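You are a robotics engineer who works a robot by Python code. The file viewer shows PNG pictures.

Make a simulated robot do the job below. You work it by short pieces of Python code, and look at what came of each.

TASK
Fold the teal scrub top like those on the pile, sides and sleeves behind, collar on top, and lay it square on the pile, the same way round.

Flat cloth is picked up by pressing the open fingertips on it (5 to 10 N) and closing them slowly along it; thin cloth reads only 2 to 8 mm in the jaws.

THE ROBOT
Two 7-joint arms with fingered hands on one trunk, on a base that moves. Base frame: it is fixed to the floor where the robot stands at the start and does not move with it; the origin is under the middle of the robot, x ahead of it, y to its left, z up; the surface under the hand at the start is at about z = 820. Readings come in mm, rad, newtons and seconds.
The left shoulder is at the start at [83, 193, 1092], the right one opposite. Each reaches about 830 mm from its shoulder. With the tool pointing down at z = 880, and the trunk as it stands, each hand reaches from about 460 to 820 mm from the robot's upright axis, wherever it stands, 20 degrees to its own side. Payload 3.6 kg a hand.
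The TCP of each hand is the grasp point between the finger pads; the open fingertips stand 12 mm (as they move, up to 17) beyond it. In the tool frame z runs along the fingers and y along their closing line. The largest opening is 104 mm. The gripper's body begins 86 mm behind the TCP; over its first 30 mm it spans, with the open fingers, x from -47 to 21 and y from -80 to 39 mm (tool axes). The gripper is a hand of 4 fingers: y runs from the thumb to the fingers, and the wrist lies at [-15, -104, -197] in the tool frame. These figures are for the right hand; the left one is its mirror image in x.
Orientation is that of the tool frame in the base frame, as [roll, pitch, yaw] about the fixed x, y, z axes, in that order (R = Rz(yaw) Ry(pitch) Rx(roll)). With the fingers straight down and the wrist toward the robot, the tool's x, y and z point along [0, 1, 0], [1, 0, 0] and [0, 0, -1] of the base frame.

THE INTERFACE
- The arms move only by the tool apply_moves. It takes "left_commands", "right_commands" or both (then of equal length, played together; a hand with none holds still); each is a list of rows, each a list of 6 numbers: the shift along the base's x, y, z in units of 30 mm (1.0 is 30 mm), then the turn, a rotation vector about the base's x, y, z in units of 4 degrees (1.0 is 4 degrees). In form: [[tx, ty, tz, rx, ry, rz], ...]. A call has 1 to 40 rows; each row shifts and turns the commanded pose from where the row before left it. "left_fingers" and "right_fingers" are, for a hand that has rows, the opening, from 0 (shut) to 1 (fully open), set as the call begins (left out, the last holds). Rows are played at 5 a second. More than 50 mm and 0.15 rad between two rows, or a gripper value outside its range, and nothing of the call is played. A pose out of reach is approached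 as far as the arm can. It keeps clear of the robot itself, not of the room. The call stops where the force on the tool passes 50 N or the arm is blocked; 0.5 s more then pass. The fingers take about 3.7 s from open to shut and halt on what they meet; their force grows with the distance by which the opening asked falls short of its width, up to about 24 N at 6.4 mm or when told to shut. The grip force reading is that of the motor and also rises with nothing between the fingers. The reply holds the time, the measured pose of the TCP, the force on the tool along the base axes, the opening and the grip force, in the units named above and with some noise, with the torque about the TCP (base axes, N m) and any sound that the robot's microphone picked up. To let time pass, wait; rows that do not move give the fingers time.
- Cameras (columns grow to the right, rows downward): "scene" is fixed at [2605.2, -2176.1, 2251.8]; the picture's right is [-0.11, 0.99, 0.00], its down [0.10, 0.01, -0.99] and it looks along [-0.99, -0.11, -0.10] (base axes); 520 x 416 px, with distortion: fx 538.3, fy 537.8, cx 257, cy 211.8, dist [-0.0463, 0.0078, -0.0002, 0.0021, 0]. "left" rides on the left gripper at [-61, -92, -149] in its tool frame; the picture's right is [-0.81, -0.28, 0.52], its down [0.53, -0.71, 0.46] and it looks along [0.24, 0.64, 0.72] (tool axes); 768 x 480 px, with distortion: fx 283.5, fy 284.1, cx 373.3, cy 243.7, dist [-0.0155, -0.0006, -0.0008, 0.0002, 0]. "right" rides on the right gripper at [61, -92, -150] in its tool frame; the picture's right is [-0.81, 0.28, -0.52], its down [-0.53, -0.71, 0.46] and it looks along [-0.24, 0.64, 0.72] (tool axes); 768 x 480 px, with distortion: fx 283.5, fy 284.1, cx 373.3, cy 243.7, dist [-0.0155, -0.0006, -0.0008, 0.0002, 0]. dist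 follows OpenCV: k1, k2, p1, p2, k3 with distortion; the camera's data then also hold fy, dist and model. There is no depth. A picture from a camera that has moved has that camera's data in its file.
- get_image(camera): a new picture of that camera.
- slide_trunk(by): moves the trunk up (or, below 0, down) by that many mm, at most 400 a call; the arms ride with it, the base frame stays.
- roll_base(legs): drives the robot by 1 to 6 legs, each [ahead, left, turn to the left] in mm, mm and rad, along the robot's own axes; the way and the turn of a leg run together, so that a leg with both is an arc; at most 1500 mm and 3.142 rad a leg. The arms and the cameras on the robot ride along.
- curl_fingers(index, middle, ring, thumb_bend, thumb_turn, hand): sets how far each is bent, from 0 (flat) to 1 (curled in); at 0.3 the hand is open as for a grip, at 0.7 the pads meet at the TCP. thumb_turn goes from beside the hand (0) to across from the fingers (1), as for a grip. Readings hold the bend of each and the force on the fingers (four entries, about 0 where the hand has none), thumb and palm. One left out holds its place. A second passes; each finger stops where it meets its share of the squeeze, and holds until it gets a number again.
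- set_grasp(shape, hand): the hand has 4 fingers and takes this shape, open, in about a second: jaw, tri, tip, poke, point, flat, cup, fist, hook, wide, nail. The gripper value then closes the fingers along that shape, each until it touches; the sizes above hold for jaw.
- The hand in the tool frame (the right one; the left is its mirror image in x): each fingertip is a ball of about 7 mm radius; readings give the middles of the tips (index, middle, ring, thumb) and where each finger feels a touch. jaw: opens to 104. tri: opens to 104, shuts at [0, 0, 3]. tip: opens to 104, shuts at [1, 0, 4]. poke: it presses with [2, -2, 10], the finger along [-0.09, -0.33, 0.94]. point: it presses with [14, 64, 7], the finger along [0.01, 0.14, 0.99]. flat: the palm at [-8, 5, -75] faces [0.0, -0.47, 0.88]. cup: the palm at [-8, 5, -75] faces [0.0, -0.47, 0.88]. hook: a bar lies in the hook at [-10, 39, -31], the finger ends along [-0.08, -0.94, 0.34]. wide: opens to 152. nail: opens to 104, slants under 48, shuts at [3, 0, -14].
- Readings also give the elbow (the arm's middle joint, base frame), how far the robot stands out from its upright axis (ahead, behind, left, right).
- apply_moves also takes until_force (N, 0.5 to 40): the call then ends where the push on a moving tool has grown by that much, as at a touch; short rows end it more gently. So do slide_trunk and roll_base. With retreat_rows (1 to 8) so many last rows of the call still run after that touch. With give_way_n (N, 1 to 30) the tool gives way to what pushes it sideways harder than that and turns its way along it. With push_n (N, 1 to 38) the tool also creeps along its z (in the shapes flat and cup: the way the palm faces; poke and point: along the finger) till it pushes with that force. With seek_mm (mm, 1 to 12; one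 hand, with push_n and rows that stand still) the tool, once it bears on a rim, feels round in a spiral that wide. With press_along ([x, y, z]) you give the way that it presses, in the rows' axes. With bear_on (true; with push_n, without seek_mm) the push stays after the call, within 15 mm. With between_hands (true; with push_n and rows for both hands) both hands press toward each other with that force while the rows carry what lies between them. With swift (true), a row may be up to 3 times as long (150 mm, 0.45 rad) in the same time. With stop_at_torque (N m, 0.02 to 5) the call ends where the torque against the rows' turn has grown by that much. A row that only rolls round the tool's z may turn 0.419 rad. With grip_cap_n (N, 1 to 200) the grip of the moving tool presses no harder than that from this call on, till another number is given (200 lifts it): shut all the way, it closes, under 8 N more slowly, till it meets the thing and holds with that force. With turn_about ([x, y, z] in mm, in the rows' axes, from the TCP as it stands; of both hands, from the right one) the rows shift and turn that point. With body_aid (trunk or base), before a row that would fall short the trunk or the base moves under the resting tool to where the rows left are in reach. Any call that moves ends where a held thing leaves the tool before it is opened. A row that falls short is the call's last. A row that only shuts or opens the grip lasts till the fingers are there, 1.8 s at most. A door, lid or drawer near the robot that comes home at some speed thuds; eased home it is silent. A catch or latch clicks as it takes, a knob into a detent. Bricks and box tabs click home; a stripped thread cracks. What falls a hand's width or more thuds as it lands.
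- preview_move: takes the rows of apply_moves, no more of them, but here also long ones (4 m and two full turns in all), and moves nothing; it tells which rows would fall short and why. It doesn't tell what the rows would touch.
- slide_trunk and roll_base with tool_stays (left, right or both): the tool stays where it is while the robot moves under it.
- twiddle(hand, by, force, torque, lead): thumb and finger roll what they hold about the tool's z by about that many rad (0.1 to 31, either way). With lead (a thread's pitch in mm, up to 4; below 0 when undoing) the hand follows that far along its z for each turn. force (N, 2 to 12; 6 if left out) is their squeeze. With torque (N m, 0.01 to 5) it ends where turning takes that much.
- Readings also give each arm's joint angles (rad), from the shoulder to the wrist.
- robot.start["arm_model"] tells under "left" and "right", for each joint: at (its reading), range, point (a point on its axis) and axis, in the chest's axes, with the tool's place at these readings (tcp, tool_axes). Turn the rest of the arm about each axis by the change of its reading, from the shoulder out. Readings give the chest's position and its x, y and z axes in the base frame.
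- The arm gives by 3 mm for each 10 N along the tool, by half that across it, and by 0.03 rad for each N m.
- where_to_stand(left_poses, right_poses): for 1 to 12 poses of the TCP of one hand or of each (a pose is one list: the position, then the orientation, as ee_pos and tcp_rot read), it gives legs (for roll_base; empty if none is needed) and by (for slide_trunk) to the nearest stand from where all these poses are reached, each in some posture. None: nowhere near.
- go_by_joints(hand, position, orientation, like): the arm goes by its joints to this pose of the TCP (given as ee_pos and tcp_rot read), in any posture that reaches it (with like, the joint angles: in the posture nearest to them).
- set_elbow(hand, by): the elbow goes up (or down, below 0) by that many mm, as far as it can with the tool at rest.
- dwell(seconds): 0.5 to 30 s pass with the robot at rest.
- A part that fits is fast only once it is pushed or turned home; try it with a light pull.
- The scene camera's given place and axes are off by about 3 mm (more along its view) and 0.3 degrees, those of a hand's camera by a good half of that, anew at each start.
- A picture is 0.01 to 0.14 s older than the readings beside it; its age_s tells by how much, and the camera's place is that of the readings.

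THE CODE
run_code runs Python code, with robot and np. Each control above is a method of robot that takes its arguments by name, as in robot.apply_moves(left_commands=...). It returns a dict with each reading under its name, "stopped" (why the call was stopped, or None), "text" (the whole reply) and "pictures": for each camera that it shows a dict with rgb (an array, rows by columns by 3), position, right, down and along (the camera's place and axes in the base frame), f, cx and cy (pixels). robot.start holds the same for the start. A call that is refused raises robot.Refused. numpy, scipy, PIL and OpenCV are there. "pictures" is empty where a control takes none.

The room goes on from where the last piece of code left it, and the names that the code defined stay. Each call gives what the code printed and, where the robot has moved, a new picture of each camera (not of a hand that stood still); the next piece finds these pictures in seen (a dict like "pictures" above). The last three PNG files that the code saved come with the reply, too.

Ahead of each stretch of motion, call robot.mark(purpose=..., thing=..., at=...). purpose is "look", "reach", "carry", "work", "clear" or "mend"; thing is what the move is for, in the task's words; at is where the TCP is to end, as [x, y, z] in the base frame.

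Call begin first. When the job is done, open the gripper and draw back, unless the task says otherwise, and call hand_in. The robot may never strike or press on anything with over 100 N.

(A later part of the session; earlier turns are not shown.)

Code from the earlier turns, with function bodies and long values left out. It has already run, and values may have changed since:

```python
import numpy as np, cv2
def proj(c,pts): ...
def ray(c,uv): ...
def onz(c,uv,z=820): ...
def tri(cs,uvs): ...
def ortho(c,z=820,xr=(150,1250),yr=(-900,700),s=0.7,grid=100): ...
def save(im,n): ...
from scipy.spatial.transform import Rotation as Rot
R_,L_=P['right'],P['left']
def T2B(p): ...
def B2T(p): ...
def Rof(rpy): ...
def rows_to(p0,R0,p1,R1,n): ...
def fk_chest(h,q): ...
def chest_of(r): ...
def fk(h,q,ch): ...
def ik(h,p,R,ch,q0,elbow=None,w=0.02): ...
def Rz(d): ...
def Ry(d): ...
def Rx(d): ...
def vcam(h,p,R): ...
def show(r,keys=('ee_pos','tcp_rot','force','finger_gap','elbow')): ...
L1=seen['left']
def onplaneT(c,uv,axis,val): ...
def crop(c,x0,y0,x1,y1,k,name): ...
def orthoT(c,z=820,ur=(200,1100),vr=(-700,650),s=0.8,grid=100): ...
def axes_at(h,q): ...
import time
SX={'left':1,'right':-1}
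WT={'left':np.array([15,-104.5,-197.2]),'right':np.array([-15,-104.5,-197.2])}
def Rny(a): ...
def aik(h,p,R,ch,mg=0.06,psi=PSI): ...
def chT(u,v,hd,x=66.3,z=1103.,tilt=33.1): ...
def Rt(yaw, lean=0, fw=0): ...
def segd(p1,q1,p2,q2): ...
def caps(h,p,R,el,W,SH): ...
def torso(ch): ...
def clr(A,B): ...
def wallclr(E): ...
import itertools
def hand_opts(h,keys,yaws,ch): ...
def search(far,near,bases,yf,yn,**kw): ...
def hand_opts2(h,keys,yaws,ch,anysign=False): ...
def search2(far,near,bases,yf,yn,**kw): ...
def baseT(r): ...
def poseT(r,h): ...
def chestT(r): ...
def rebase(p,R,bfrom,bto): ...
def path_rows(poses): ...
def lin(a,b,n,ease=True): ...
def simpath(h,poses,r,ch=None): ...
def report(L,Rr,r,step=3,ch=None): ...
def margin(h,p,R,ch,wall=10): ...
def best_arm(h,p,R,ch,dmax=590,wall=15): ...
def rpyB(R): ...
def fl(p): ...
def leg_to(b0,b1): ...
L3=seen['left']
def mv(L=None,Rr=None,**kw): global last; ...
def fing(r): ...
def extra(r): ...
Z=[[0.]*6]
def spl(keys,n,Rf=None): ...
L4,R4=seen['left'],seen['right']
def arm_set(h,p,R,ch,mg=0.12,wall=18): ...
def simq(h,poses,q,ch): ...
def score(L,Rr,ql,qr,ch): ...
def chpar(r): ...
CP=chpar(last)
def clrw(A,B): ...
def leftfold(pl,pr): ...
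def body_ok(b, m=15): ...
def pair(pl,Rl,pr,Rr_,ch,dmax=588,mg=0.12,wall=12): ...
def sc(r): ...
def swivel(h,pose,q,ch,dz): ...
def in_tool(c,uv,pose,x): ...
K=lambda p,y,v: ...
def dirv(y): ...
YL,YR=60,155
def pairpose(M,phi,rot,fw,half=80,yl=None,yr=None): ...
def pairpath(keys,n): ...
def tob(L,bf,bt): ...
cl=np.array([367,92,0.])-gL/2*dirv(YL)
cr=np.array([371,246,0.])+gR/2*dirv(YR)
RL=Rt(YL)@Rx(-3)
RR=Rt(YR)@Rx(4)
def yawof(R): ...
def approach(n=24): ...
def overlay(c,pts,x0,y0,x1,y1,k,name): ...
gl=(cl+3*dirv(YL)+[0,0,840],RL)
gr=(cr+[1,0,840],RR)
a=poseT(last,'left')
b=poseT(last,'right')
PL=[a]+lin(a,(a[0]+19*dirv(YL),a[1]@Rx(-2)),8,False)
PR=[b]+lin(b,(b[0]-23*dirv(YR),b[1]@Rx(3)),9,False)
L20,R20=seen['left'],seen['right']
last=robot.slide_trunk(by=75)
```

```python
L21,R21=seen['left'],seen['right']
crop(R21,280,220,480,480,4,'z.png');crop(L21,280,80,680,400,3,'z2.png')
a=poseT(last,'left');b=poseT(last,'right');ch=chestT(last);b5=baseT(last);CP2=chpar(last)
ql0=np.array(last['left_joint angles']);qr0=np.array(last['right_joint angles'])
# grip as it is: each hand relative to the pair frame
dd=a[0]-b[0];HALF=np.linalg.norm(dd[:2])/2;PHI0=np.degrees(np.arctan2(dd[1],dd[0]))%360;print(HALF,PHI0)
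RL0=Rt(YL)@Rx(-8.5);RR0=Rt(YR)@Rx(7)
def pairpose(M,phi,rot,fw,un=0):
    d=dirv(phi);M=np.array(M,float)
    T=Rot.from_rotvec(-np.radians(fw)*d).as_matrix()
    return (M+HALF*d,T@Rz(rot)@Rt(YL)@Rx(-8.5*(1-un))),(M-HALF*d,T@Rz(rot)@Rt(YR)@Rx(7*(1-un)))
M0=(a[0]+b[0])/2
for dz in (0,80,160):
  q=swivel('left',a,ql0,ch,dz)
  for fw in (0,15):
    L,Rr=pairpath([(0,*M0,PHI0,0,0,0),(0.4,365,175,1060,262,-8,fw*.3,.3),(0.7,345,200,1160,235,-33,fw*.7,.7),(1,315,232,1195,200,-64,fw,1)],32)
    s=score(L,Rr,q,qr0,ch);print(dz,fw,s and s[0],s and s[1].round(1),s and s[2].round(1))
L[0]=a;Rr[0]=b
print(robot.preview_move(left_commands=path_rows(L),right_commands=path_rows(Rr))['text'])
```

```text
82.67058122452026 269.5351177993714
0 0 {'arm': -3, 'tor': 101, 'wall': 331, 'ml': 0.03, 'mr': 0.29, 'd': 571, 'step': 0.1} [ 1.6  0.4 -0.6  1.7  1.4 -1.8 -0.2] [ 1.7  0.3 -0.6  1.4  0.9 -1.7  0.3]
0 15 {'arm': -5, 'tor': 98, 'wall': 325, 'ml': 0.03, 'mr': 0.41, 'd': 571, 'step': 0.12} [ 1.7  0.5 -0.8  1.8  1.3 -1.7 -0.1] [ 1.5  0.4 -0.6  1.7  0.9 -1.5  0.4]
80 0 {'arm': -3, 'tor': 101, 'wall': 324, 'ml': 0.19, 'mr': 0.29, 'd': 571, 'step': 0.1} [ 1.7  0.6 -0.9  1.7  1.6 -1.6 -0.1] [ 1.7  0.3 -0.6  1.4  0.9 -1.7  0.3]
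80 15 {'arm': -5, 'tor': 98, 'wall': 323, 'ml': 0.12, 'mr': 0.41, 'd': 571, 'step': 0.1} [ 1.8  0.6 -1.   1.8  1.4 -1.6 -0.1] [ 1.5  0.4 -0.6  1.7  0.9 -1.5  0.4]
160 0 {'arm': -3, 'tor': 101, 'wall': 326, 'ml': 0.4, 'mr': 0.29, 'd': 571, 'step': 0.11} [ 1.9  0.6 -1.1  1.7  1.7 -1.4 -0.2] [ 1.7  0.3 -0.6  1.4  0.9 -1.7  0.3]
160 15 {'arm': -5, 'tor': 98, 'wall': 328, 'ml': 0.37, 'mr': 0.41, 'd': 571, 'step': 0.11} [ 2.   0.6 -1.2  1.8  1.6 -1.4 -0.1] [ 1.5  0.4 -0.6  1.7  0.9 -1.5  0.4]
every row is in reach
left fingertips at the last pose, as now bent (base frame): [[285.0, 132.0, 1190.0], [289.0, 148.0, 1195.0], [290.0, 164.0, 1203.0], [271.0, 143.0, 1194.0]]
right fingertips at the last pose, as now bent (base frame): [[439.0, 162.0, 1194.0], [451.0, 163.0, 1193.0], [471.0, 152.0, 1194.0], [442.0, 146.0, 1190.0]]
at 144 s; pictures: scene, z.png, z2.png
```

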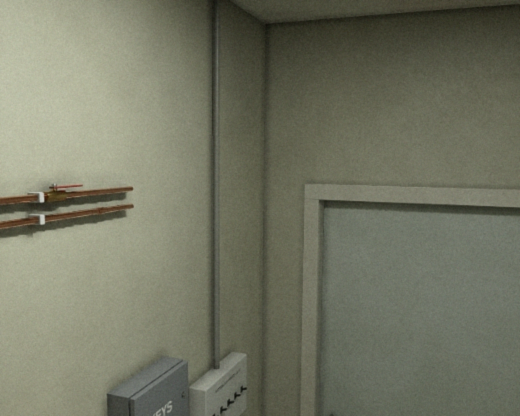

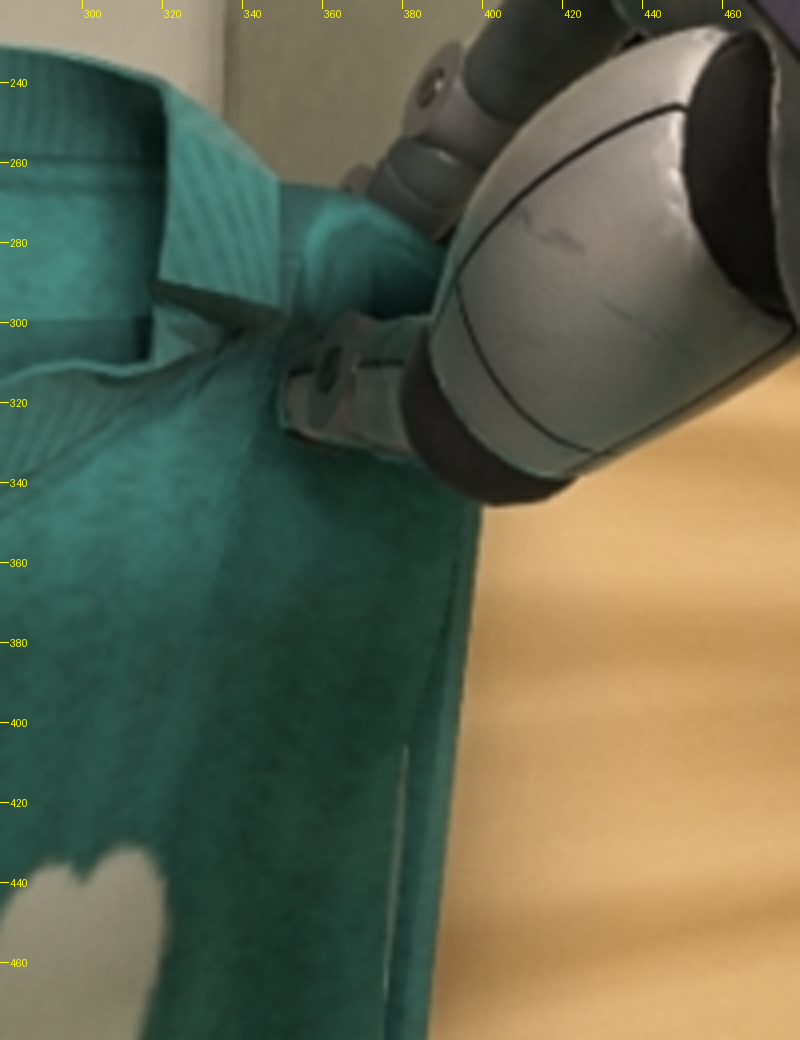

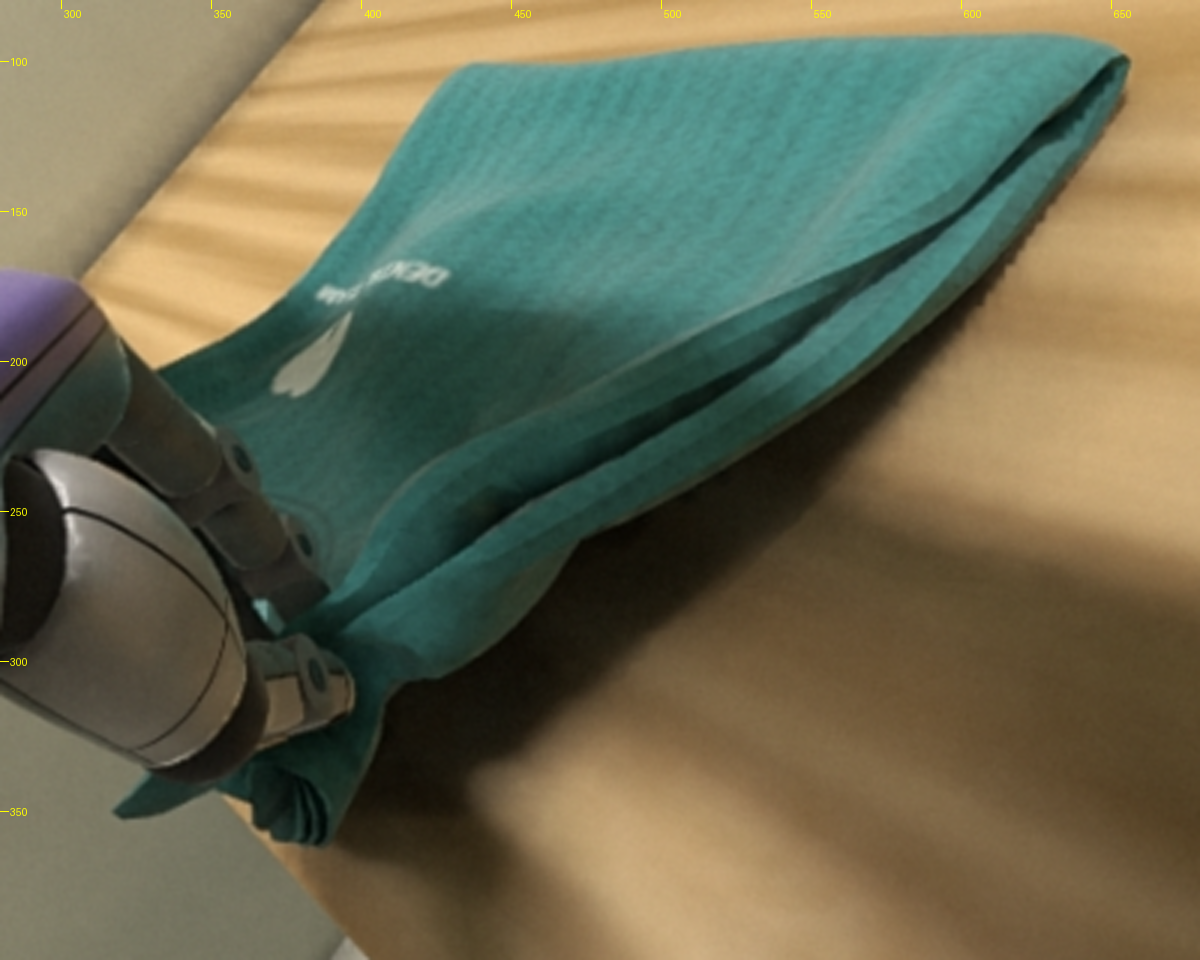

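```python
print(onplaneT(R21,[(399,350),(393,410),(386,478)],2,830).round(), 'cam',B2T(R21['position']).round())
print(onplaneT(R20,[(420,365),(430,420),(436,478)],2,830).round())
L,Rr=pairpath([(0,*M0,PHI0,0,0,0),(0.4,365,175,1060,262,-8,3,.3),(0.7,345,200,1160,235,-33,7,.7),(1,315,232,1195,200,-64,10,1)],32)
for dzl,dzr in((0,0),(130,0),(130,60),(130,-50)):
    A=simq('left',L,swivel('left',a,ql0,ch,dzl),ch);Bq=simq('right',Rr,swivel('right',b,qr0,ch,dzr),ch)
    print(dzl,dzr,Bq[0][1].round(),[clrw(caps('left',*L[i],*A[i][1:4]),caps('right',*Rr[i],*Bq[i][1:4])) for i in range(0,33,4)])
```

```text
[[390. 320. 830.]
 [438. 310. 830.]
 [483. 300. 830.]] cam [ 402.  163. 1064.]
[[402. 291. 830.]
 [435. 295. 830.]
 [465. 296. 830.]]
0 0 [ 418.  -59. 1109.] [(9, 4, 0), (-4, 4, 0), (-2, 4, 0), (14, 4, 0), (51, 4, 0), (60, 3, 4), (60, 3, 4), (62, 3, 4), (64, 3, 4)]
130 0 [ 418.  -59. 1109.] [(9, 4, 0), (-4, 4, 0), (-2, 4, 0), (14, 4, 0), (51, 4, 0), (60, 3, 4), (60, 3, 4), (62, 3, 4), (64, 3, 4)]
130 60 [ 453.  -54. 1170.] [(67, 3, 4), (62, 4, 0), (53, 4, 0), (53, 4, 0), (61, 3, 4), (60, 3, 4), (60, 3, 4), (62, 3, 4), (64, 3, 4)]
130 -50 [ 361.  -47. 1085.] [(-43, 4, 0), (-74, 4, 0), (-57, 4, 0), (-28, 4, 0), (10, 2, 1), (46, 3, 1), (60, 3, 4), (62, 3, 4), (64, 3, 4)]
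at 144 s; pictures: none, as the robot has not moved
```

```python
qlA=swivel('left',a,ql0,ch,130);qrA=swivel('right',b,qr0,ch,60)
VP=-424
def laykeys(fw0,tw): return [(0,535,VP,1128,90,-180+tw,fw0,1),(0.4,630,VP,1005,90,-180+tw,fw0*.9,1),(0.75,722,VP,918,90,-180+tw,fw0*.6,1),(1,781,VP,890,90,-180+tw,8,1)]
def turnkeys(B8,fw0,tw):
    Mr=rebase((535,VP,1190),np.eye(3),B8,b5)[0];ph=90+b5[2]-B8[2];rot=-180+tw+b5[2]-B8[2]
    return [(0,*M0,PHI0,0,0,0),(0.4,365,172,1060,PHI0-6,-6,fw0*.3,.3),(0.7,(365+Mr[0])/2+5,(172+Mr[1])/2,1160,(PHI0+ph)/2,rot/2,fw0*.7,.7),(1,*Mr,ph,rot,fw0,1)]
res=[];t=time.time()
for B8 in itertools.product((180,210,240),(-160,-120,-80,-40),(-45,-38,-30,-22)):
    if B8[0]+(Rz(B8[2])@[-35,160,0])[0]>288: continue
    c8=chT(*B8,**CP2)
    for fw0,tw in((15,8),(30,8)):
        l,r_=pairpose((781,VP,890),90,-180+tw,8,1)
        if not pair(*l,*r_,c8,dmax=590): continue
        L,Rr=pairpath(turnkeys(B8,fw0,tw),20);s1=score(L,Rr,qlA,qrA,ch)
        if not s1: continue
        L,Rr=pairpath(laykeys(fw0,tw),14);s2=score(L,Rr,s1[1],s1[2],c8)
        if s2: res.append((s2[0]['wall'],B8,fw0,s1[0],s2[0]))
for x in sorted(res,key=lambda x:-x[0])[:12]:print(x)
print(time.time()-t)
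```

```text
(-41, (210, -80, -30), 30, {'arm': 39, 'tor': 48, 'wall': 192, 'ml': 0.17, 'mr': 0.21, 'd': 571, 'step': 0.26}, {'arm': 68, 'tor': 78, 'wall': -41, 'ml': 0.41, 'mr': 0.19, 'd': 578, 'step': 0.26})
(-44, (210, -80, -30), 15, {'arm': 45, 'tor': 68, 'wall': 236, 'ml': 0.25, 'mr': 0.35, 'd': 571, 'step': 0.19}, {'arm': 68, 'tor': 115, 'wall': -44, 'ml': 0.52, 'mr': 0.29, 'd': 578, 'step': 0.15})
(-46, (240, -80, -22), 15, {'arm': 45, 'tor': 52, 'wall': 142, 'ml': 0.25, 'mr': 0.19, 'd': 571, 'step': 0.68}, {'arm': 68, 'tor': 94, 'wall': -46, 'ml': 0.5, 'mr': 0.13, 'd': 581, 'step': 0.16})
(-50, (240, -80, -22), 30, {'arm': 39, 'tor': 33, 'wall': 98, 'ml': 0.17, 'mr': 0.06, 'd': 571, 'step': 0.53}, {'arm': 68, 'tor': 60, 'wall': -50, 'ml': 0.46, 'mr': 0.04, 'd': 581, 'step': 0.39})
(-73, (210, -120, -38), 30, {'arm': 39, 'tor': 31, 'wall': 274, 'ml': 0.14, 'mr': 0.2, 'd': 571, 'step': 0.31}, {'arm': 68, 'tor': 65, 'wall': -73, 'ml': 0.17, 'mr': 0.17, 'd': 584, 'step': 0.31})
(-74, (210, -120, -38), 15, {'arm': 45, 'tor': 56, 'wall': 318, 'ml': 0.24, 'mr': 0.35, 'd': 571, 'step': 0.2}, {'arm': 68, 'tor': 102, 'wall': -74, 'ml': 0.27, 'mr': 0.29, 'd': 584, 'step': 0.18})
(-80, (210, -120, -30), 30, {'arm': 39, 'tor': 30, 'wall': 210, 'ml': 0.16, 'mr': 0.1, 'd': 571, 'step': 0.27}, {'arm': 68, 'tor': 61, 'wall': -80, 'ml': 0.27, 'mr': 0.08, 'd': 557, 'step': 0.19})
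(-83, (180, -120, -30), 30, {'arm': 39, 'tor': 51, 'wall': 241, 'ml': 0.17, 'mr': 0.18, 'd': 571, 'step': 0.29}, {'arm': 68, 'tor': 87, 'wall': -83, 'ml': 0.33, 'mr': 0.16, 'd': 584, 'step': 0.29})
(-84, (180, -120, -30), 15, {'arm': 45, 'tor': 69, 'wall': 284, 'ml': 0.25, 'mr': 0.34, 'd': 571, 'step': 0.2}, {'arm': 68, 'tor': 125, 'wall': -84, 'ml': 0.45, 'mr': 0.29, 'd': 584, 'step': 0.19})
(-84, (210, -120, -30), 15, {'arm': 45, 'tor': 56, 'wall': 254, 'ml': 0.24, 'mr': 0.25, 'd': 571, 'step': 0.2}, {'arm': 68, 'tor': 99, 'wall': -84, 'ml': 0.38, 'mr': 0.19, 'd': 557, 'step': 0.13})
(-90, (210, -120, -22), 15, {'arm': 45, 'tor': 54, 'wall': 185, 'ml': 0.25, 'mr': 0.16, 'd': 571, 'step': 0.19}, {'arm': 68, 'tor': 99, 'wall': -90, 'ml': 0.49, 'mr': 0.1, 'd': 583, 'step': 0.17})
(-114, (210, -160, -38), 15, {'arm': 45, 'tor': 47, 'wall': 323, 'ml': 0.24, 'mr': 0.27, 'd': 571, 'step': 0.21}, {'arm': 68, 'tor': 95, 'wall': -114, 'ml': 0.16, 'mr': 0.21, 'd': 572, 'step': 0.16})
1.046623706817627
at 144 s; pictures: none, as the robot has not moved
```

```python
def lay1(fw0,tw): return [(0,535,VP,1190,90,-180+tw,fw0,1),(0.3,535,VP,1128,90,-180+tw,fw0,1),(1,650,VP,990,90,-180+tw,fw0*.9,1)]
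def lay2(fw0,tw): return [(0,650,VP,990,90,-180+tw,fw0*.9,1),(0.55,722,VP,918,90,-180+tw,fw0*.7,1),(1,781,VP,890,90,-180+tw,8,1)]
res=[];t=time.time();fw0,tw=15,8
for B7 in itertools.product((70,100,130),(-90,-60,-30,0),(-50,-42,-35,-28)):
    c7=chT(*B7,**CP2)
    L,Rr=pairpath(turnkeys(B7,fw0,tw),20);s1=score(L,Rr,qlA,qrA,ch)
    if not s1: continue
    L1_,R1_=pairpath(lay1(fw0,tw),10);s2=score(L1_,R1_,s1[1],s1[2],c7)
    if not s2 or s2[0]['wall']<15 or s2[0]['d']>588: continue
    for B8 in itertools.product((190,215,240),(-110,-80,-50),(-38,-30,-22)):
        if B8[0]+(Rz(B8[2])@[-35,160,0])[0]>288: continue
        ql,qr=s2[1],s2[2]
        for s in (0.25,0.5,0.75):
            cc=chT(*(np.array(B7)*(1-s)+np.array(B8)*s),**CP2);A=simq('left',L1_[-1:],ql,cc);Bq=simq('right',R1_[-1:],qr,cc)
            if A and Bq: ql,qr=A[0][0],Bq[0][0]
        L,Rr=pairpath(lay2(fw0,tw),8);s3=score(L,Rr,ql,qr,chT(*B8,**CP2))
        if s3 and s3[0]['d']<590: res.append((min(s2[0]['wall'],s3[0]['wall']),B7,B8,s1[0],s2[0],s3[0]))
for x in sorted(res,key=lambda x:-x[0])[:8]:print(x)
print(len(res),time.time()-t)
```

```text
(-32, (130, -30, -35), (215, -80, -30), {'arm': 45, 'tor': 105, 'wall': 326, 'ml': 0.25, 'mr': 0.69, 'd': 571, 'step': 0.21}, {'arm': 68, 'tor': 174, 'wall': 15, 'ml': 0.52, 'mr': 0.76, 'd': 531, 'step': 0.17}, {'arm': 68, 'tor': 231, 'wall': -32, 'ml': 0.68, 'mr': 0.71, 'd': 574, 'step': 0.16})
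(-32, (130, 0, -42), (215, -80, -30), {'arm': 45, 'tor': 109, 'wall': 323, 'ml': 0.25, 'mr': 0.69, 'd': 571, 'step': 0.22}, {'arm': 68, 'tor': 190, 'wall': 59, 'ml': 0.54, 'mr': 0.67, 'd': 571, 'step': 0.23}, {'arm': 68, 'tor': 232, 'wall': -32, 'ml': 0.69, 'mr': 0.71, 'd': 574, 'step': 0.16})
(-32, (130, 0, -35), (215, -80, -30), {'arm': 45, 'tor': 110, 'wall': 330, 'ml': 0.25, 'mr': 0.69, 'd': 571, 'step': 0.21}, {'arm': 68, 'tor': 188, 'wall': 44, 'ml': 0.56, 'mr': 0.79, 'd': 547, 'step': 0.18}, {'arm': 68, 'tor': 232, 'wall': -32, 'ml': 0.69, 'mr': 0.71, 'd': 574, 'step': 0.16})
(-33, (70, -30, -35), (215, -80, -30), {'arm': 45, 'tor': 113, 'wall': 325, 'ml': 0.25, 'mr': 0.69, 'd': 571, 'step': 0.23}, {'arm': 68, 'tor': 223, 'wall': 29, 'ml': 0.53, 'mr': 0.64, 'd': 582, 'step': 0.27}, {'arm': 68, 'tor': 231, 'wall': -33, 'ml': 0.67, 'mr': 0.71, 'd': 574, 'step': 0.16})
(-33, (70, -30, -28), (215, -80, -30), {'arm': 45, 'tor': 112, 'wall': 332, 'ml': 0.25, 'mr': 0.69, 'd': 571, 'step': 0.22}, {'arm': 68, 'tor': 204, 'wall': 15, 'ml': 0.49, 'mr': 0.76, 'd': 587, 'step': 0.26}, {'arm': 68, 'tor': 231, 'wall': -33, 'ml': 0.67, 'mr': 0.71, 'd': 574, 'step': 0.16})
(-33, (100, -30, -42), (215, -80, -30), {'arm': 45, 'tor': 108, 'wall': 323, 'ml': 0.25, 'mr': 0.69, 'd': 571, 'step': 0.23}, {'arm': 68, 'tor': 202, 'wall': 37, 'ml': 0.49, 'mr': 0.55, 'd': 580, 'step': 0.26}, {'arm': 68, 'tor': 231, 'wall': -33, 'ml': 0.67, 'mr': 0.71, 'd': 574, 'step': 0.16})
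(-33, (100, -30, -35), (215, -80, -30), {'arm': 45, 'tor': 110, 'wall': 325, 'ml': 0.25, 'mr': 0.69, 'd': 571, 'step': 0.23}, {'arm': 68, 'tor': 199, 'wall': 21, 'ml': 0.51, 'mr': 0.75, 'd': 557, 'step': 0.2}, {'arm': 68, 'tor': 231, 'wall': -33, 'ml': 0.67, 'mr': 0.71, 'd': 574, 'step': 0.16})
(-33, (100, 0, -35), (215, -80, -30), {'arm': 45, 'tor': 112, 'wall': 329, 'ml': 0.25, 'mr': 0.69, 'd': 571, 'step': 0.22}, {'arm': 68, 'tor': 206, 'wall': 50, 'ml': 0.56, 'mr': 0.75, 'd': 572, 'step': 0.23}, {'arm': 68, 'tor': 231, 'wall': -33, 'ml': 0.68, 'mr': 0.71, 'd': 574, 'step': 0.16})
91 5.642772912979126
at 144 s; pictures: none, as the robot has not moved
```

```python
def lay1(um,zm,fw,tw): return [(0,535,VP,1190,90,-180+tw,fw,1),(0.3,535,VP,1128,90,-180+tw,fw,1),(1,um,VP,zm,90,-180+tw,fw,1)]
def lay2(um,zm,fw,tw,fe): return [(0,um,VP,zm,90,-180+tw,fw,1),(1,781,VP,890,90,-180+tw,fe,1)]
res=[];t=time.time();tw=10
for fw in (20,):
 for um,zm in((670,965),(700,935)):
  for B7 in itertools.product((100,130,160),(-60,-30,0),(-42,-35,-28)):
    c7=chT(*B7,**CP2)
    L,Rr=pairpath(turnkeys(B7,fw,tw),20);s1=score(L,Rr,qlA,qrA,ch)
    if not s1: continue
    L1_,R1_=pairpath(lay1(um,zm,fw,tw),10);s2=score(L1_,R1_,s1[1],s1[2],c7)
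    if not s2 or s2[0]['wall']<15 or s2[0]['d']>588: continue
    for B8 in itertools.product((160,180,200,220,240),(-80,-50,-20),(-38,-30,-22)):
      if B8[0]+(Rz(B8[2])@[-35,160,0])[0]>288: continue
      for nm,cp in(('CP2',CP2),('CP',CP)):
        c8=chT(*B8,**cp);l,r_=pairpose((781,VP,890),90,-180+tw,15,1)
        if max(np.linalg.norm(x[0]+x[1]@WT[h]-c8[0]-c8[1]@[20,192.6*SX[h],0]) for x,h in((l,'left'),(r_,'right')))>588: continue
        ql,qr=s2[1],s2[2]
        for s in (0.33,0.66):
            cc=chT(*(np.array(B7)*(1-s)+np.array(B8)*s),**{k:CP2[k]*(1-s)+cp[k]*s for k in cp});A=simq('left',L1_[-1:],ql,cc);Bq=simq('right',R1_[-1:],qr,cc)
            if A and Bq: ql,qr=A[0][0],Bq[0][0]
        L,Rr=pairpath(lay2(um,zm,fw,tw,15),4);s3=score(L,Rr,ql,qr,c8)
        if s3: res.append((min(s2[0]['wall'],s3[0]['wall']),um,nm,B7,B8,s2[0]['wall'],s2[0]['d'],s3[0]))
for nm in('CP2','CP'):
    for x in sorted([x for x in res if x[2]==nm],key=lambda x:-x[0])[:8]:print(x)
print(len(res),time.time()-t)
```

```text
(42, 700, 'CP2', (160, 0, -35), (220, -20, -30), 42, 568, {'arm': 71, 'tor': 213, 'wall': 46, 'ml': 0.53, 'mr': 0.73, 'd': 583, 'step': 0.23})
(35, 670, 'CP2', (100, 0, -35), (220, -20, -30), 47, 584, {'arm': 71, 'tor': 213, 'wall': 35, 'ml': 0.52, 'mr': 0.73, 'd': 583, 'step': 0.29})
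(35, 670, 'CP2', (130, 0, -42), (220, -20, -30), 56, 583, {'arm': 71, 'tor': 213, 'wall': 35, 'ml': 0.52, 'mr': 0.73, 'd': 583, 'step': 0.29})
(35, 700, 'CP2', (130, 0, -28), (220, -20, -30), 35, 586, {'arm': 71, 'tor': 213, 'wall': 44, 'ml': 0.52, 'mr': 0.73, 'd': 583, 'step': 0.27})
(35, 700, 'CP2', (160, 0, -28), (220, -20, -30), 35, 566, {'arm': 71, 'tor': 213, 'wall': 40, 'ml': 0.53, 'mr': 0.7, 'd': 583, 'step': 0.4})
(33, 670, 'CP2', (130, 0, -35), (220, -20, -30), 43, 560, {'arm': 71, 'tor': 213, 'wall': 33, 'ml': 0.52, 'mr': 0.73, 'd': 583, 'step': 0.29})
(33, 670, 'CP2', (160, 0, -42), (220, -20, -30), 53, 559, {'arm': 71, 'tor': 213, 'wall': 33, 'ml': 0.53, 'mr': 0.73, 'd': 583, 'step': 0.29})
(29, 670, 'CP2', (100, 0, -28), (220, -20, -30), 36, 581, {'arm': 71, 'tor': 213, 'wall': 29, 'ml': 0.52, 'mr': 0.73, 'd': 583, 'step': 0.37})
(33, 700, 'CP', (160, 0, -35), (200, -20, -38), 42, 568, {'arm': 71, 'tor': 232, 'wall': 33, 'ml': 0.84, 'mr': 0.65, 'd': 574, 'step': 0.2})
(32, 700, 'CP', (130, 0, -28), (200, -20, -38), 35, 586, {'arm': 71, 'tor': 232, 'wall': 32, 'ml': 0.79, 'mr': 0.65, 'd': 574, 'step': 0.2})
(31, 700, 'CP', (160, 0, -35), (160, -20, -30), 42, 568, {'arm': 71, 'tor': 222, 'wall': 31, 'ml': 0.56, 'mr': 0.7, 'd': 586, 'step': 0.23})
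(31, 700, 'CP', (160, 0, -28), (200, -20, -38), 35, 566, {'arm': 71, 'tor': 229, 'wall': 31, 'ml': 0.84, 'mr': 0.64, 'd': 574, 'step': 0.22})
(30, 700, 'CP', (130, 0, -28), (160, -20, -30), 35, 586, {'arm': 71, 'tor': 221, 'wall': 30, 'ml': 0.55, 'mr': 0.7, 'd': 586, 'step': 0.23})
(29, 700, 'CP', (160, 0, -28), (160, -20, -30), 35, 566, {'arm': 71, 'tor': 221, 'wall': 29, 'ml': 0.55, 'mr': 0.7, 'd': 586, 'step': 0.24})
(24, 670, 'CP', (100, 0, -35), (200, -20, -38), 47, 584, {'arm': 71, 'tor': 225, 'wall': 24, 'ml': 0.74, 'mr': 0.65, 'd': 574, 'step': 0.26})
(24, 670, 'CP', (130, 0, -42), (200, -20, -38), 56, 583, {'arm': 71, 'tor': 225, 'wall': 24, 'ml': 0.77, 'mr': 0.65, 'd': 574, 'step': 0.26})
585 7.979637622833252
at 144 s; pictures: none, as the robot has not moved
```

```python
res=[];tw=10
def turnkeys2(B8,fw0,tw,us):
    Mr=rebase((us,VP,1190),np.eye(3),B8,b5)[0];ph=90+b5[2]-B8[2];rot=-180+tw+b5[2]-B8[2]
    return [(0,*M0,PHI0,0,0,0),(0.4,365,172,1060,PHI0-6,-6,fw0*.3,.3),(0.7,(365+Mr[0])/2+5,(172+Mr[1])/2,1160,(PHI0+ph)/2,rot/2,fw0*.7,.7),(1,*Mr,ph,rot,fw0,1)]
def layk(us,fw,tw,fe): return [(-0.3,us,VP,1190,90,-180+tw,fw,1),(0,us,VP,1668-us,90,-180+tw,fw,1),(0.35,640,VP,1005,90,-180+tw,fw,1),(0.7,722,VP,920,90,-180+tw,fw,1),(1,781,VP,890,90,-180+tw,fe,1)]
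for fw,fe in((15,15),(22,22)):
  for B8 in itertools.product((200,215,230,245),(-30,-10,10,30),(-38,-33,-28,-23)):
    if B8[0]+(Rz(B8[2])@[-35,160,0])[0]>288: continue
    c8=chT(*B8,**CP2);l,r_=pairpose((781,VP,890),90,-180+tw,fe,1)
    if max(np.linalg.norm(x[0]+x[1]@WT[h]-c8[0]-c8[1]@[20,192.6*SX[h],0]) for x,h in((l,'left'),(r_,'right')))>588: continue
    L,Rr=pairpath(turnkeys2(B8,fw,tw,550),20);s1=score(L,Rr,qlA,qrA,ch)
    if not s1: continue
    L,Rr=pairpath(layk(550,fw,tw,fe),16);s2=score(L,Rr,s1[1],s1[2],c8)
    if s2: res.append((s2[0]['wall'],fw,B8,s1[0],s2[0]))
for x in sorted(res,key=lambda x:-x[0])[:10]:print(x)
```

```text
(45, 22, (230, 10, -28), {'arm': 42, 'tor': 90, 'wall': 177, 'ml': 0.22, 'mr': 0.53, 'd': 571, 'step': 0.2}, {'arm': 71, 'tor': 111, 'wall': 45, 'ml': 0.41, 'mr': 0.5, 'd': 586, 'step': 0.55})
(30, 15, (230, -10, -33), {'arm': 45, 'tor': 88, 'wall': 242, 'ml': 0.25, 'mr': 0.59, 'd': 571, 'step': 0.18}, {'arm': 71, 'tor': 122, 'wall': 30, 'ml': 0.54, 'mr': 0.53, 'd': 585, 'step': 0.23})
(30, 22, (230, -10, -33), {'arm': 42, 'tor': 86, 'wall': 221, 'ml': 0.22, 'mr': 0.52, 'd': 571, 'step': 0.21}, {'arm': 71, 'tor': 105, 'wall': 30, 'ml': 0.52, 'mr': 0.48, 'd': 578, 'step': 0.22})
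(25, 22, (215, -10, -28), {'arm': 42, 'tor': 89, 'wall': 192, 'ml': 0.22, 'mr': 0.5, 'd': 571, 'step': 0.21}, {'arm': 71, 'tor': 114, 'wall': 25, 'ml': 0.47, 'mr': 0.46, 'd': 583, 'step': 0.15})
(25, 22, (230, -10, -28), {'arm': 42, 'tor': 84, 'wall': 177, 'ml': 0.22, 'mr': 0.46, 'd': 571, 'step': 0.2}, {'arm': 71, 'tor': 104, 'wall': 25, 'ml': 0.5, 'mr': 0.43, 'd': 572, 'step': 0.16})
(22, 22, (245, -10, -23), {'arm': 42, 'tor': 76, 'wall': 120, 'ml': 0.22, 'mr': 0.38, 'd': 571, 'step': 0.38}, {'arm': 71, 'tor': 92, 'wall': 22, 'ml': 0.38, 'mr': 0.35, 'd': 579, 'step': 0.26})
(15, 22, (230, -30, -23), {'arm': 42, 'tor': 75, 'wall': 139, 'ml': 0.22, 'mr': 0.35, 'd': 571, 'step': 1.32}, {'arm': 71, 'tor': 94, 'wall': 15, 'ml': 0.44, 'mr': 0.31, 'd': 576, 'step': 0.31})
(14, 15, (245, -30, -23), {'arm': 45, 'tor': 74, 'wall': 145, 'ml': 0.25, 'mr': 0.38, 'd': 571, 'step': 0.38}, {'arm': 71, 'tor': 100, 'wall': 14, 'ml': 0.41, 'mr': 0.29, 'd': 582, 'step': 1.36})
(10, 15, (230, -30, -33), {'arm': 45, 'tor': 81, 'wall': 243, 'ml': 0.25, 'mr': 0.52, 'd': 571, 'step': 0.18}, {'arm': 71, 'tor': 109, 'wall': 10, 'ml': 0.53, 'mr': 0.47, 'd': 575, 'step': 0.2})
(10, 22, (215, -30, -33), {'arm': 42, 'tor': 84, 'wall': 238, 'ml': 0.22, 'mr': 0.49, 'd': 571, 'step': 0.22}, {'arm': 71, 'tor': 105, 'wall': 10, 'ml': 0.5, 'mr': 0.46, 'd': 579, 'step': 0.18})
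at 144 s; pictures: none, as the robot has not moved
```

```python
B8=np.array([222,-3,-29.]);fw,tw=22,10
last=robot.set_elbow(hand='right',by=60);last=robot.set_elbow(hand='left',by=130);show(last)
a=poseT(last,'left');b=poseT(last,'right');M0=(a[0]+b[0])/2;ch=chestT(last)
TK=turnkeys2(B8,fw,tw,550);print(np.round(TK))
PL,PR=pairpath(TK,38);PL[0]=a;PR[0]=b
s=score(PL,PR,np.array(last['left_joint angles']),np.array(last['right_joint angles']),ch);print(s)
rl,rr=path_rows(PL),path_rows(PR);print(np.linalg.norm(np.array(rl)[:,3:],axis=1).max(),np.linalg.norm(np.array(rr)[:,:3],axis=1).max())
tx=robot.preview_move(left_commands=rl,right_commands=rr)['text'];print(tx[:300])
if tx.startswith('every'):
    mv(PL,PR);show(last)
```

```text
t 147.2 stopped None
left T [361.3  83.9 907.6] elbT [  37.  125. 1122.] {'tcp_rot': [2.99, -0.002, 2.379], 'force': [0.3, 0.3, -0.2], 'finger_gap': 1.2, 'gripper_force': 23.7, 'joint angles': [1.501, 0.113, -1.731, 1.84, 0.332, -1.599, 1.709]}
right T [363.  249.8 906. ] elbT [ 453.  -56. 1164.] {'tcp_rot': [-3.019, 0.005, -2.253], 'force': [-0.3, 0.4, -0.6], 'finger_gap': 0.0, 'gripper_force': 24.0, 'joint angles': [1.607, 0.29, -1.426, 0.86, 1.784, -1.159, -1.126]}
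[12.6, -271.6, 0.9] [640.0, 260.0, 260.0, 320.0] [31.6, -250.8, 1257.8] [-477.0, 59.0]
[[ 0.00e+00  3.62e+02  1.67e+02  9.07e+02  2.70e+02  0.00e+00  0.00e+00
   0.00e+00]
 [ 0.00e+00  3.65e+02  1.72e+02  1.06e+03  2.64e+02 -6.00e+00  7.00e+00
   0.00e+00]
 [ 1.00e+00  4.23e+02  1.36e+02  1.16e+03  2.27e+02 -3.80e+01  1.50e+01
   1.00e+00]
 [ 1.00e+00  4.71e+02  1.00e+02  1.19e+03  1.85e+02 -7.50e+01  2.20e+01
   1.00e+00]]
({'arm': 39, 'tor': 90, 'wall': 197, 'ml': 0.2, 'mr': 0.52, 'd': 570, 'step': 0.1}, array([ 1.98945863,  0.12014249, -1.20741885,  1.6735172 ,  1.30358595,
       -1.4535633 ,  0.01080592]), array([ 1.86797354,  1.37066954, -1.24848509,  1.99719145,  1.32809298,
       -0.86353909,  0.51780229]))
0.8905533733404217 0.5445120109292585
every row is in reach
left fingertips at the last pose, as now bent (base frame): [[404.0, -11.0, 1184.0], [411.0, 2.0, 1191.0], [415.0, 17.0, 1200.0], [393.0, 1.0, 1189.0]]
right fingertips at the last pose, as now bent (base frame): [[558.0, -25.0, 1188.0], [570.0, -27.0, 1187.0], [588.0, -41.0, 1
t 156.0 stopped None
left T [ 388.4   93.3 1191.2] elbT [  42.  149. 1291.] {'tcp_rot': [-3.006, -0.355, 1.036], 'force': [0.4, 0.1, -0.7], 'finger_gap': 1.0, 'gripper_force': 24.2, 'joint angles': [2.005, 0.126, -1.223, 1.672, 1.321, -1.44, 0.017]}
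right T [ 553.2  107.  1190. ] elbT [ 584. -342. 1257.] {'tcp_rot': [2.77, -0.093, 2.74], 'force': [-0.6, 0.8, -0.5], 'finger_gap': 0.0, 'gripper_force': 23.9, 'joint angles': [1.873, 1.368, -1.257, 1.997, 1.33, -0.86, 0.511]}
[12.6, -271.6, 0.9] [570.0, 260.0, 260.0, 560.0] [31.6, -250.8, 1258.1] [-477.0, 59.0]
at 156 s; pictures: scene, right, left
```

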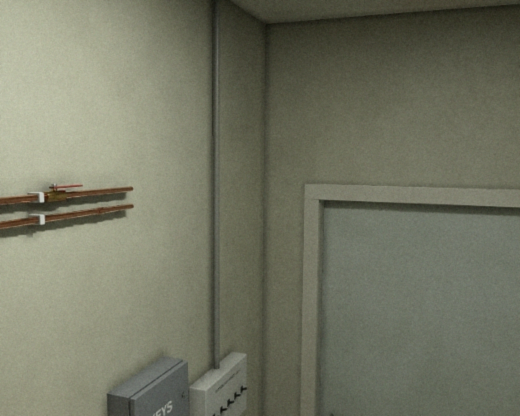

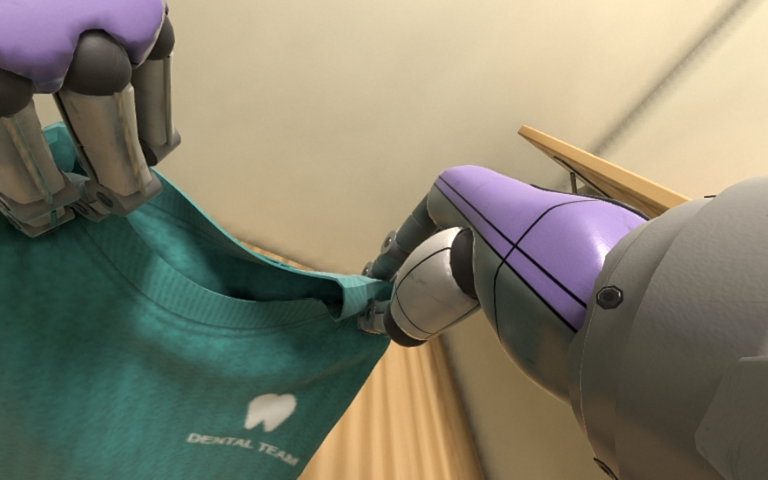

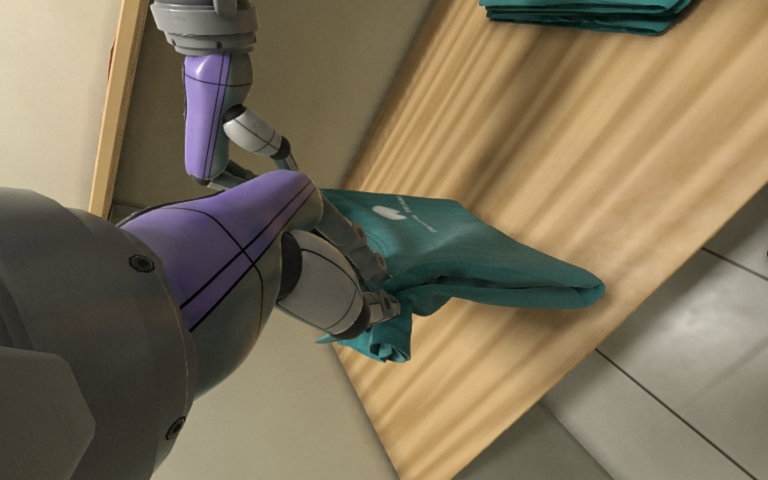

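```python
L22,R22=seen['left'],seen['right']
print('cam',B2T(L22['position']).round())
for z in (880,895,910): print(z,onplaneT(L22,[(604,288),(580,308),(457,201)],2,z).round().tolist())
def arc(b0,b1,n=8):
    lg=leg_to(b0,b1);out=[]
    for s in np.linspace(0,1,n+1):
        th=lg[2]*s
        if abs(lg[2])<1e-4: d=Rz(b0[2])[:2,:2]@np.array(lg[:2])*s
        else: d=Rz(b0[2])[:2,:2]@(np.array([[np.sin(th),-(1-np.cos(th))],[1-np.cos(th),np.sin(th)]])/lg[2])@lg[:2]
        out.append(np.array([b0[0]+d[0],b0[1]+d[1],b0[2]+np.degrees(th)]))
    return out
b0=baseT(last);Bm=np.array([65,-30,28.]);Bp=B8+[-135,0,0]
for bb in arc(b0,Bm,4)+arc(Bm,Bp,6):
    print(bb.round(),body_ok(bb),[rebase(B2T(last[k]),np.eye(3),b0,bb)[0].round().tolist() for k in('left_elbow','right_elbow','left_ee_pos','right_ee_pos')])
print('one arc')
for bb in arc(b0,Bp,8):
    print(bb.round(),body_ok(bb),[rebase(B2T(last[k]),np.eye(3),b0,bb)[0].round().tolist() for k in('right_elbow','right_ee_pos')])
```

```text
cam [ 289.    5. 1320.]
880 [[345.0, 31.0, 880.0], [349.0, 67.0, 880.0], [594.0, 42.0, 880.0]]
895 [[343.0, 30.0, 895.0], [346.0, 65.0, 895.0], [584.0, 40.0, 895.0]]
910 [[341.0, 29.0, 910.0], [344.0, 63.0, 910.0], [574.0, 39.0, 910.0]]
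[  78. -260.   66.] True [[42.0, 149.0, 1291.0], [584.0, -342.0, 1257.0], [388.0, 93.0, 1191.0], [553.0, 107.0, 1190.0]]
[  60. -204.   56.] True [[92.0, 205.0, 1291.0], [547.0, -367.0, 1257.0], [424.0, 94.0, 1191.0], [589.0, 81.0, 1190.0]]
[  52. -146.   47.] True [[150.0, 253.0, 1291.0], [505.0, -386.0, 1257.0], [460.0, 89.0, 1191.0], [621.0, 49.0, 1190.0]]
[ 54. -88.  37.] True [[216.0, 290.0, 1291.0], [462.0, -398.0, 1257.0], [495.0, 78.0, 1191.0], [646.0, 12.0, 1190.0]]
[ 65. -30.  28.] True [[286.0, 316.0, 1291.0], [417.0, -403.0, 1257.0], [527.0, 61.0, 1191.0], [666.0, -28.0, 1190.0]]
[ 65. -30.  28.] True [[286.0, 316.0, 1291.0], [417.0, -403.0, 1257.0], [527.0, 61.0, 1191.0], [666.0, -28.0, 1190.0]]
[ 67. -24.  18.] True [[342.0, 281.0, 1291.0], [352.0, -450.0, 1257.0], [537.0, -10.0, 1191.0], [659.0, -122.0, 1190.0]]
[ 69. -19.   9.] True [[391.0, 236.0, 1291.0], [280.0, -486.0, 1257.0], [535.0, -83.0, 1191.0], [638.0, -213.0, 1190.0]]
[ 73. -14.  -1.] True [[432.0, 185.0, 1291.0], [204.0, -509.0, 1257.0], [522.0, -154.0, 1191.0], [601.0, -299.0, 1190.0]]
[ 77.  -9. -10.] True [[464.0, 127.0, 1291.0], [124.0, -520.0, 1257.0], [497.0, -222.0, 1191.0], [551.0, -378.0, 1190.0]]
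[ 82.  -6. -20.] True [[486.0, 65.0, 1291.0], [44.0, -517.0, 1257.0], [461.0, -285.0, 1191.0], [489.0, -448.0, 1190.0]]
[ 87.  -3. -29.] True [[498.0, -0.0, 1291.0], [-34.0, -501.0, 1257.0], [415.0, -341.0, 1191.0], [415.0, -506.0, 1190.0]]
one arc
[  78. -260.   66.] True [[584.0, -342.0, 1257.0], [553.0, 107.0, 1190.0]]
[  55. -233.   54.] True [[534.0, -416.0, 1257.0], [596.0, 30.0, 1190.0]]
[  38. -201.   42.] True [[469.0, -478.0, 1257.0], [621.0, -54.0, 1190.0]]
[  29. -166.   30.] True [[394.0, -526.0, 1257.0], [629.0, -142.0, 1190.0]]
[  26. -130.   18.] True [[310.0, -557.0, 1257.0], [619.0, -230.0, 1190.0]]
[ 31. -94.   6.] True [[221.0, -570.0, 1257.0], [591.0, -313.0, 1190.0]]
[ 43. -60.  -5.] True [[132.0, -565.0, 1257.0], [546.0, -389.0, 1190.0]]
[ 62. -29. -17.] True [[45.0, -542.0, 1257.0], [487.0, -454.0, 1190.0]]
[ 87.  -3. -29.] True [[-34.0, -501.0, 1257.0], [415.0, -506.0, 1190.0]]
at 156 s; pictures: none, as the robot has not moved
```

```python
Bm=np.array([65,-8,28.])
last=robot.roll_base(legs=[leg_to(b0,Bm),leg_to(Bm,Bp)]);show(last);print(baseT(last))
```

```text
t 161.6 stopped None
left T [ 412.6 -341.6 1191.3] elbT [ 497.   -2. 1292.] {'tcp_rot': [-3.006, -0.355, -0.623], 'force': [0.1, -0.4, -0.7], 'finger_gap': 0.0, 'gripper_force': 23.9, 'joint angles': [2.005, 0.124, -1.223, 1.67, 1.321, -1.44, 0.017]}
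right T [ 411.8 -506.6 1189.6] elbT [ -38. -499. 1257.] {'tcp_rot': [2.77, -0.093, 1.08], 'force': [1.2, 0.4, -0.2], 'finger_gap': 0.0, 'gripper_force': 23.7, 'joint angles': [1.873, 1.37, -1.257, 1.998, 1.328, -0.859, 0.511]}
[82.8, -22.2, -0.763] [570.0, 260.0, 260.0, 560.0] [103.7, -42.9, 1258.1] [-477.0, 59.0]
[ 85.71115222  -1.50943217 -29.71667977]
at 162 s; pictures: scene, right, left
```

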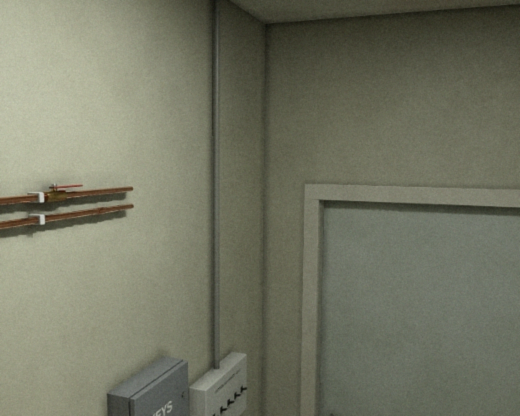

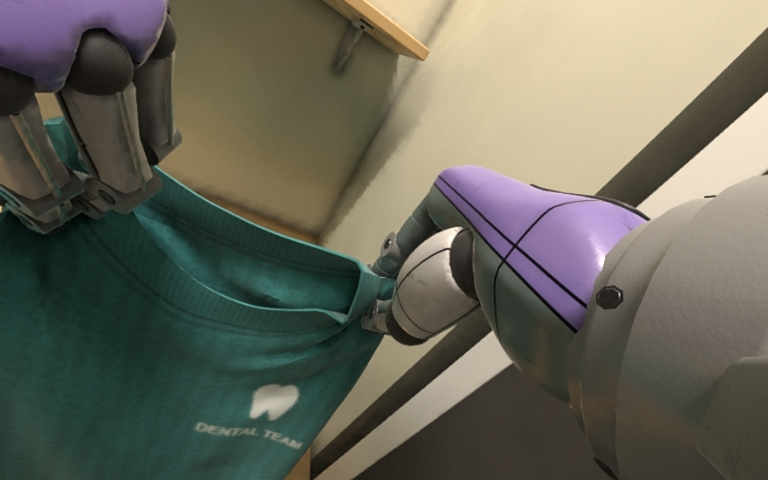

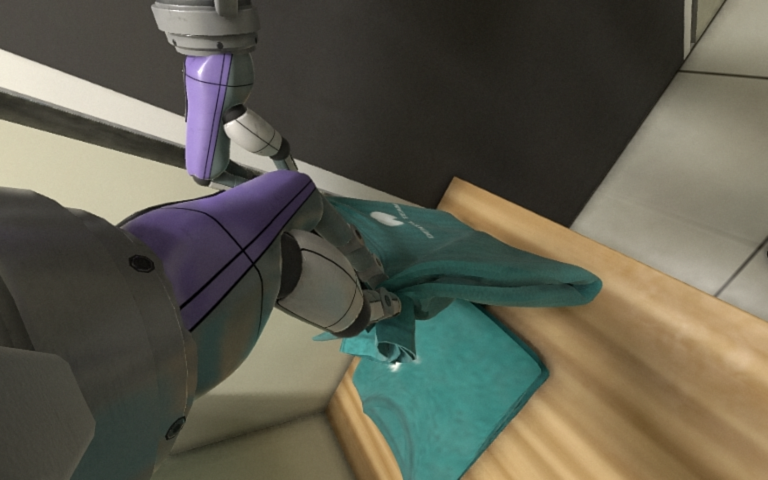

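```python
L23,R23=seen['left'],seen['right']
kw=dict(ur=(420,920),vr=(-660,-220),s=1.0,grid=50)
save(np.hstack([orthoT(L23,868,**kw),orthoT(L4,868,**kw),orthoT(L3,868,**kw)]),'ol.png')
save(np.hstack([orthoT(L1,868,**kw),orthoT(R_,868,**kw),orthoT(L22,868,**kw)]),'or.png')
crop(L23,320,280,580,480,4,'z.png')
print('cam',B2T(L23['position']).round())
for z in (880,895): print(z,onplaneT(L23,[(601,285),(578,305),(452,214)],2,z).round().tolist())
print('door frame',onplaneT(L23,[(0,88),(0,122),(0,52)],1,-615).round())
```

```text
cam [ 333. -235. 1320.]
880 [[352.0, -296.0, 880.0], [387.0, -303.0, 880.0], [366.0, -537.0, 880.0]]
895 [[351.0, -294.0, 895.0], [385.0, -300.0, 895.0], [365.0, -527.0, 895.0]]
door frame [[ 415. -615. 1411.]
 [ 443. -615. 1410.]
 [ 388. -615. 1412.]]
at 162 s; pictures: ol.png, or.png, z.png
```

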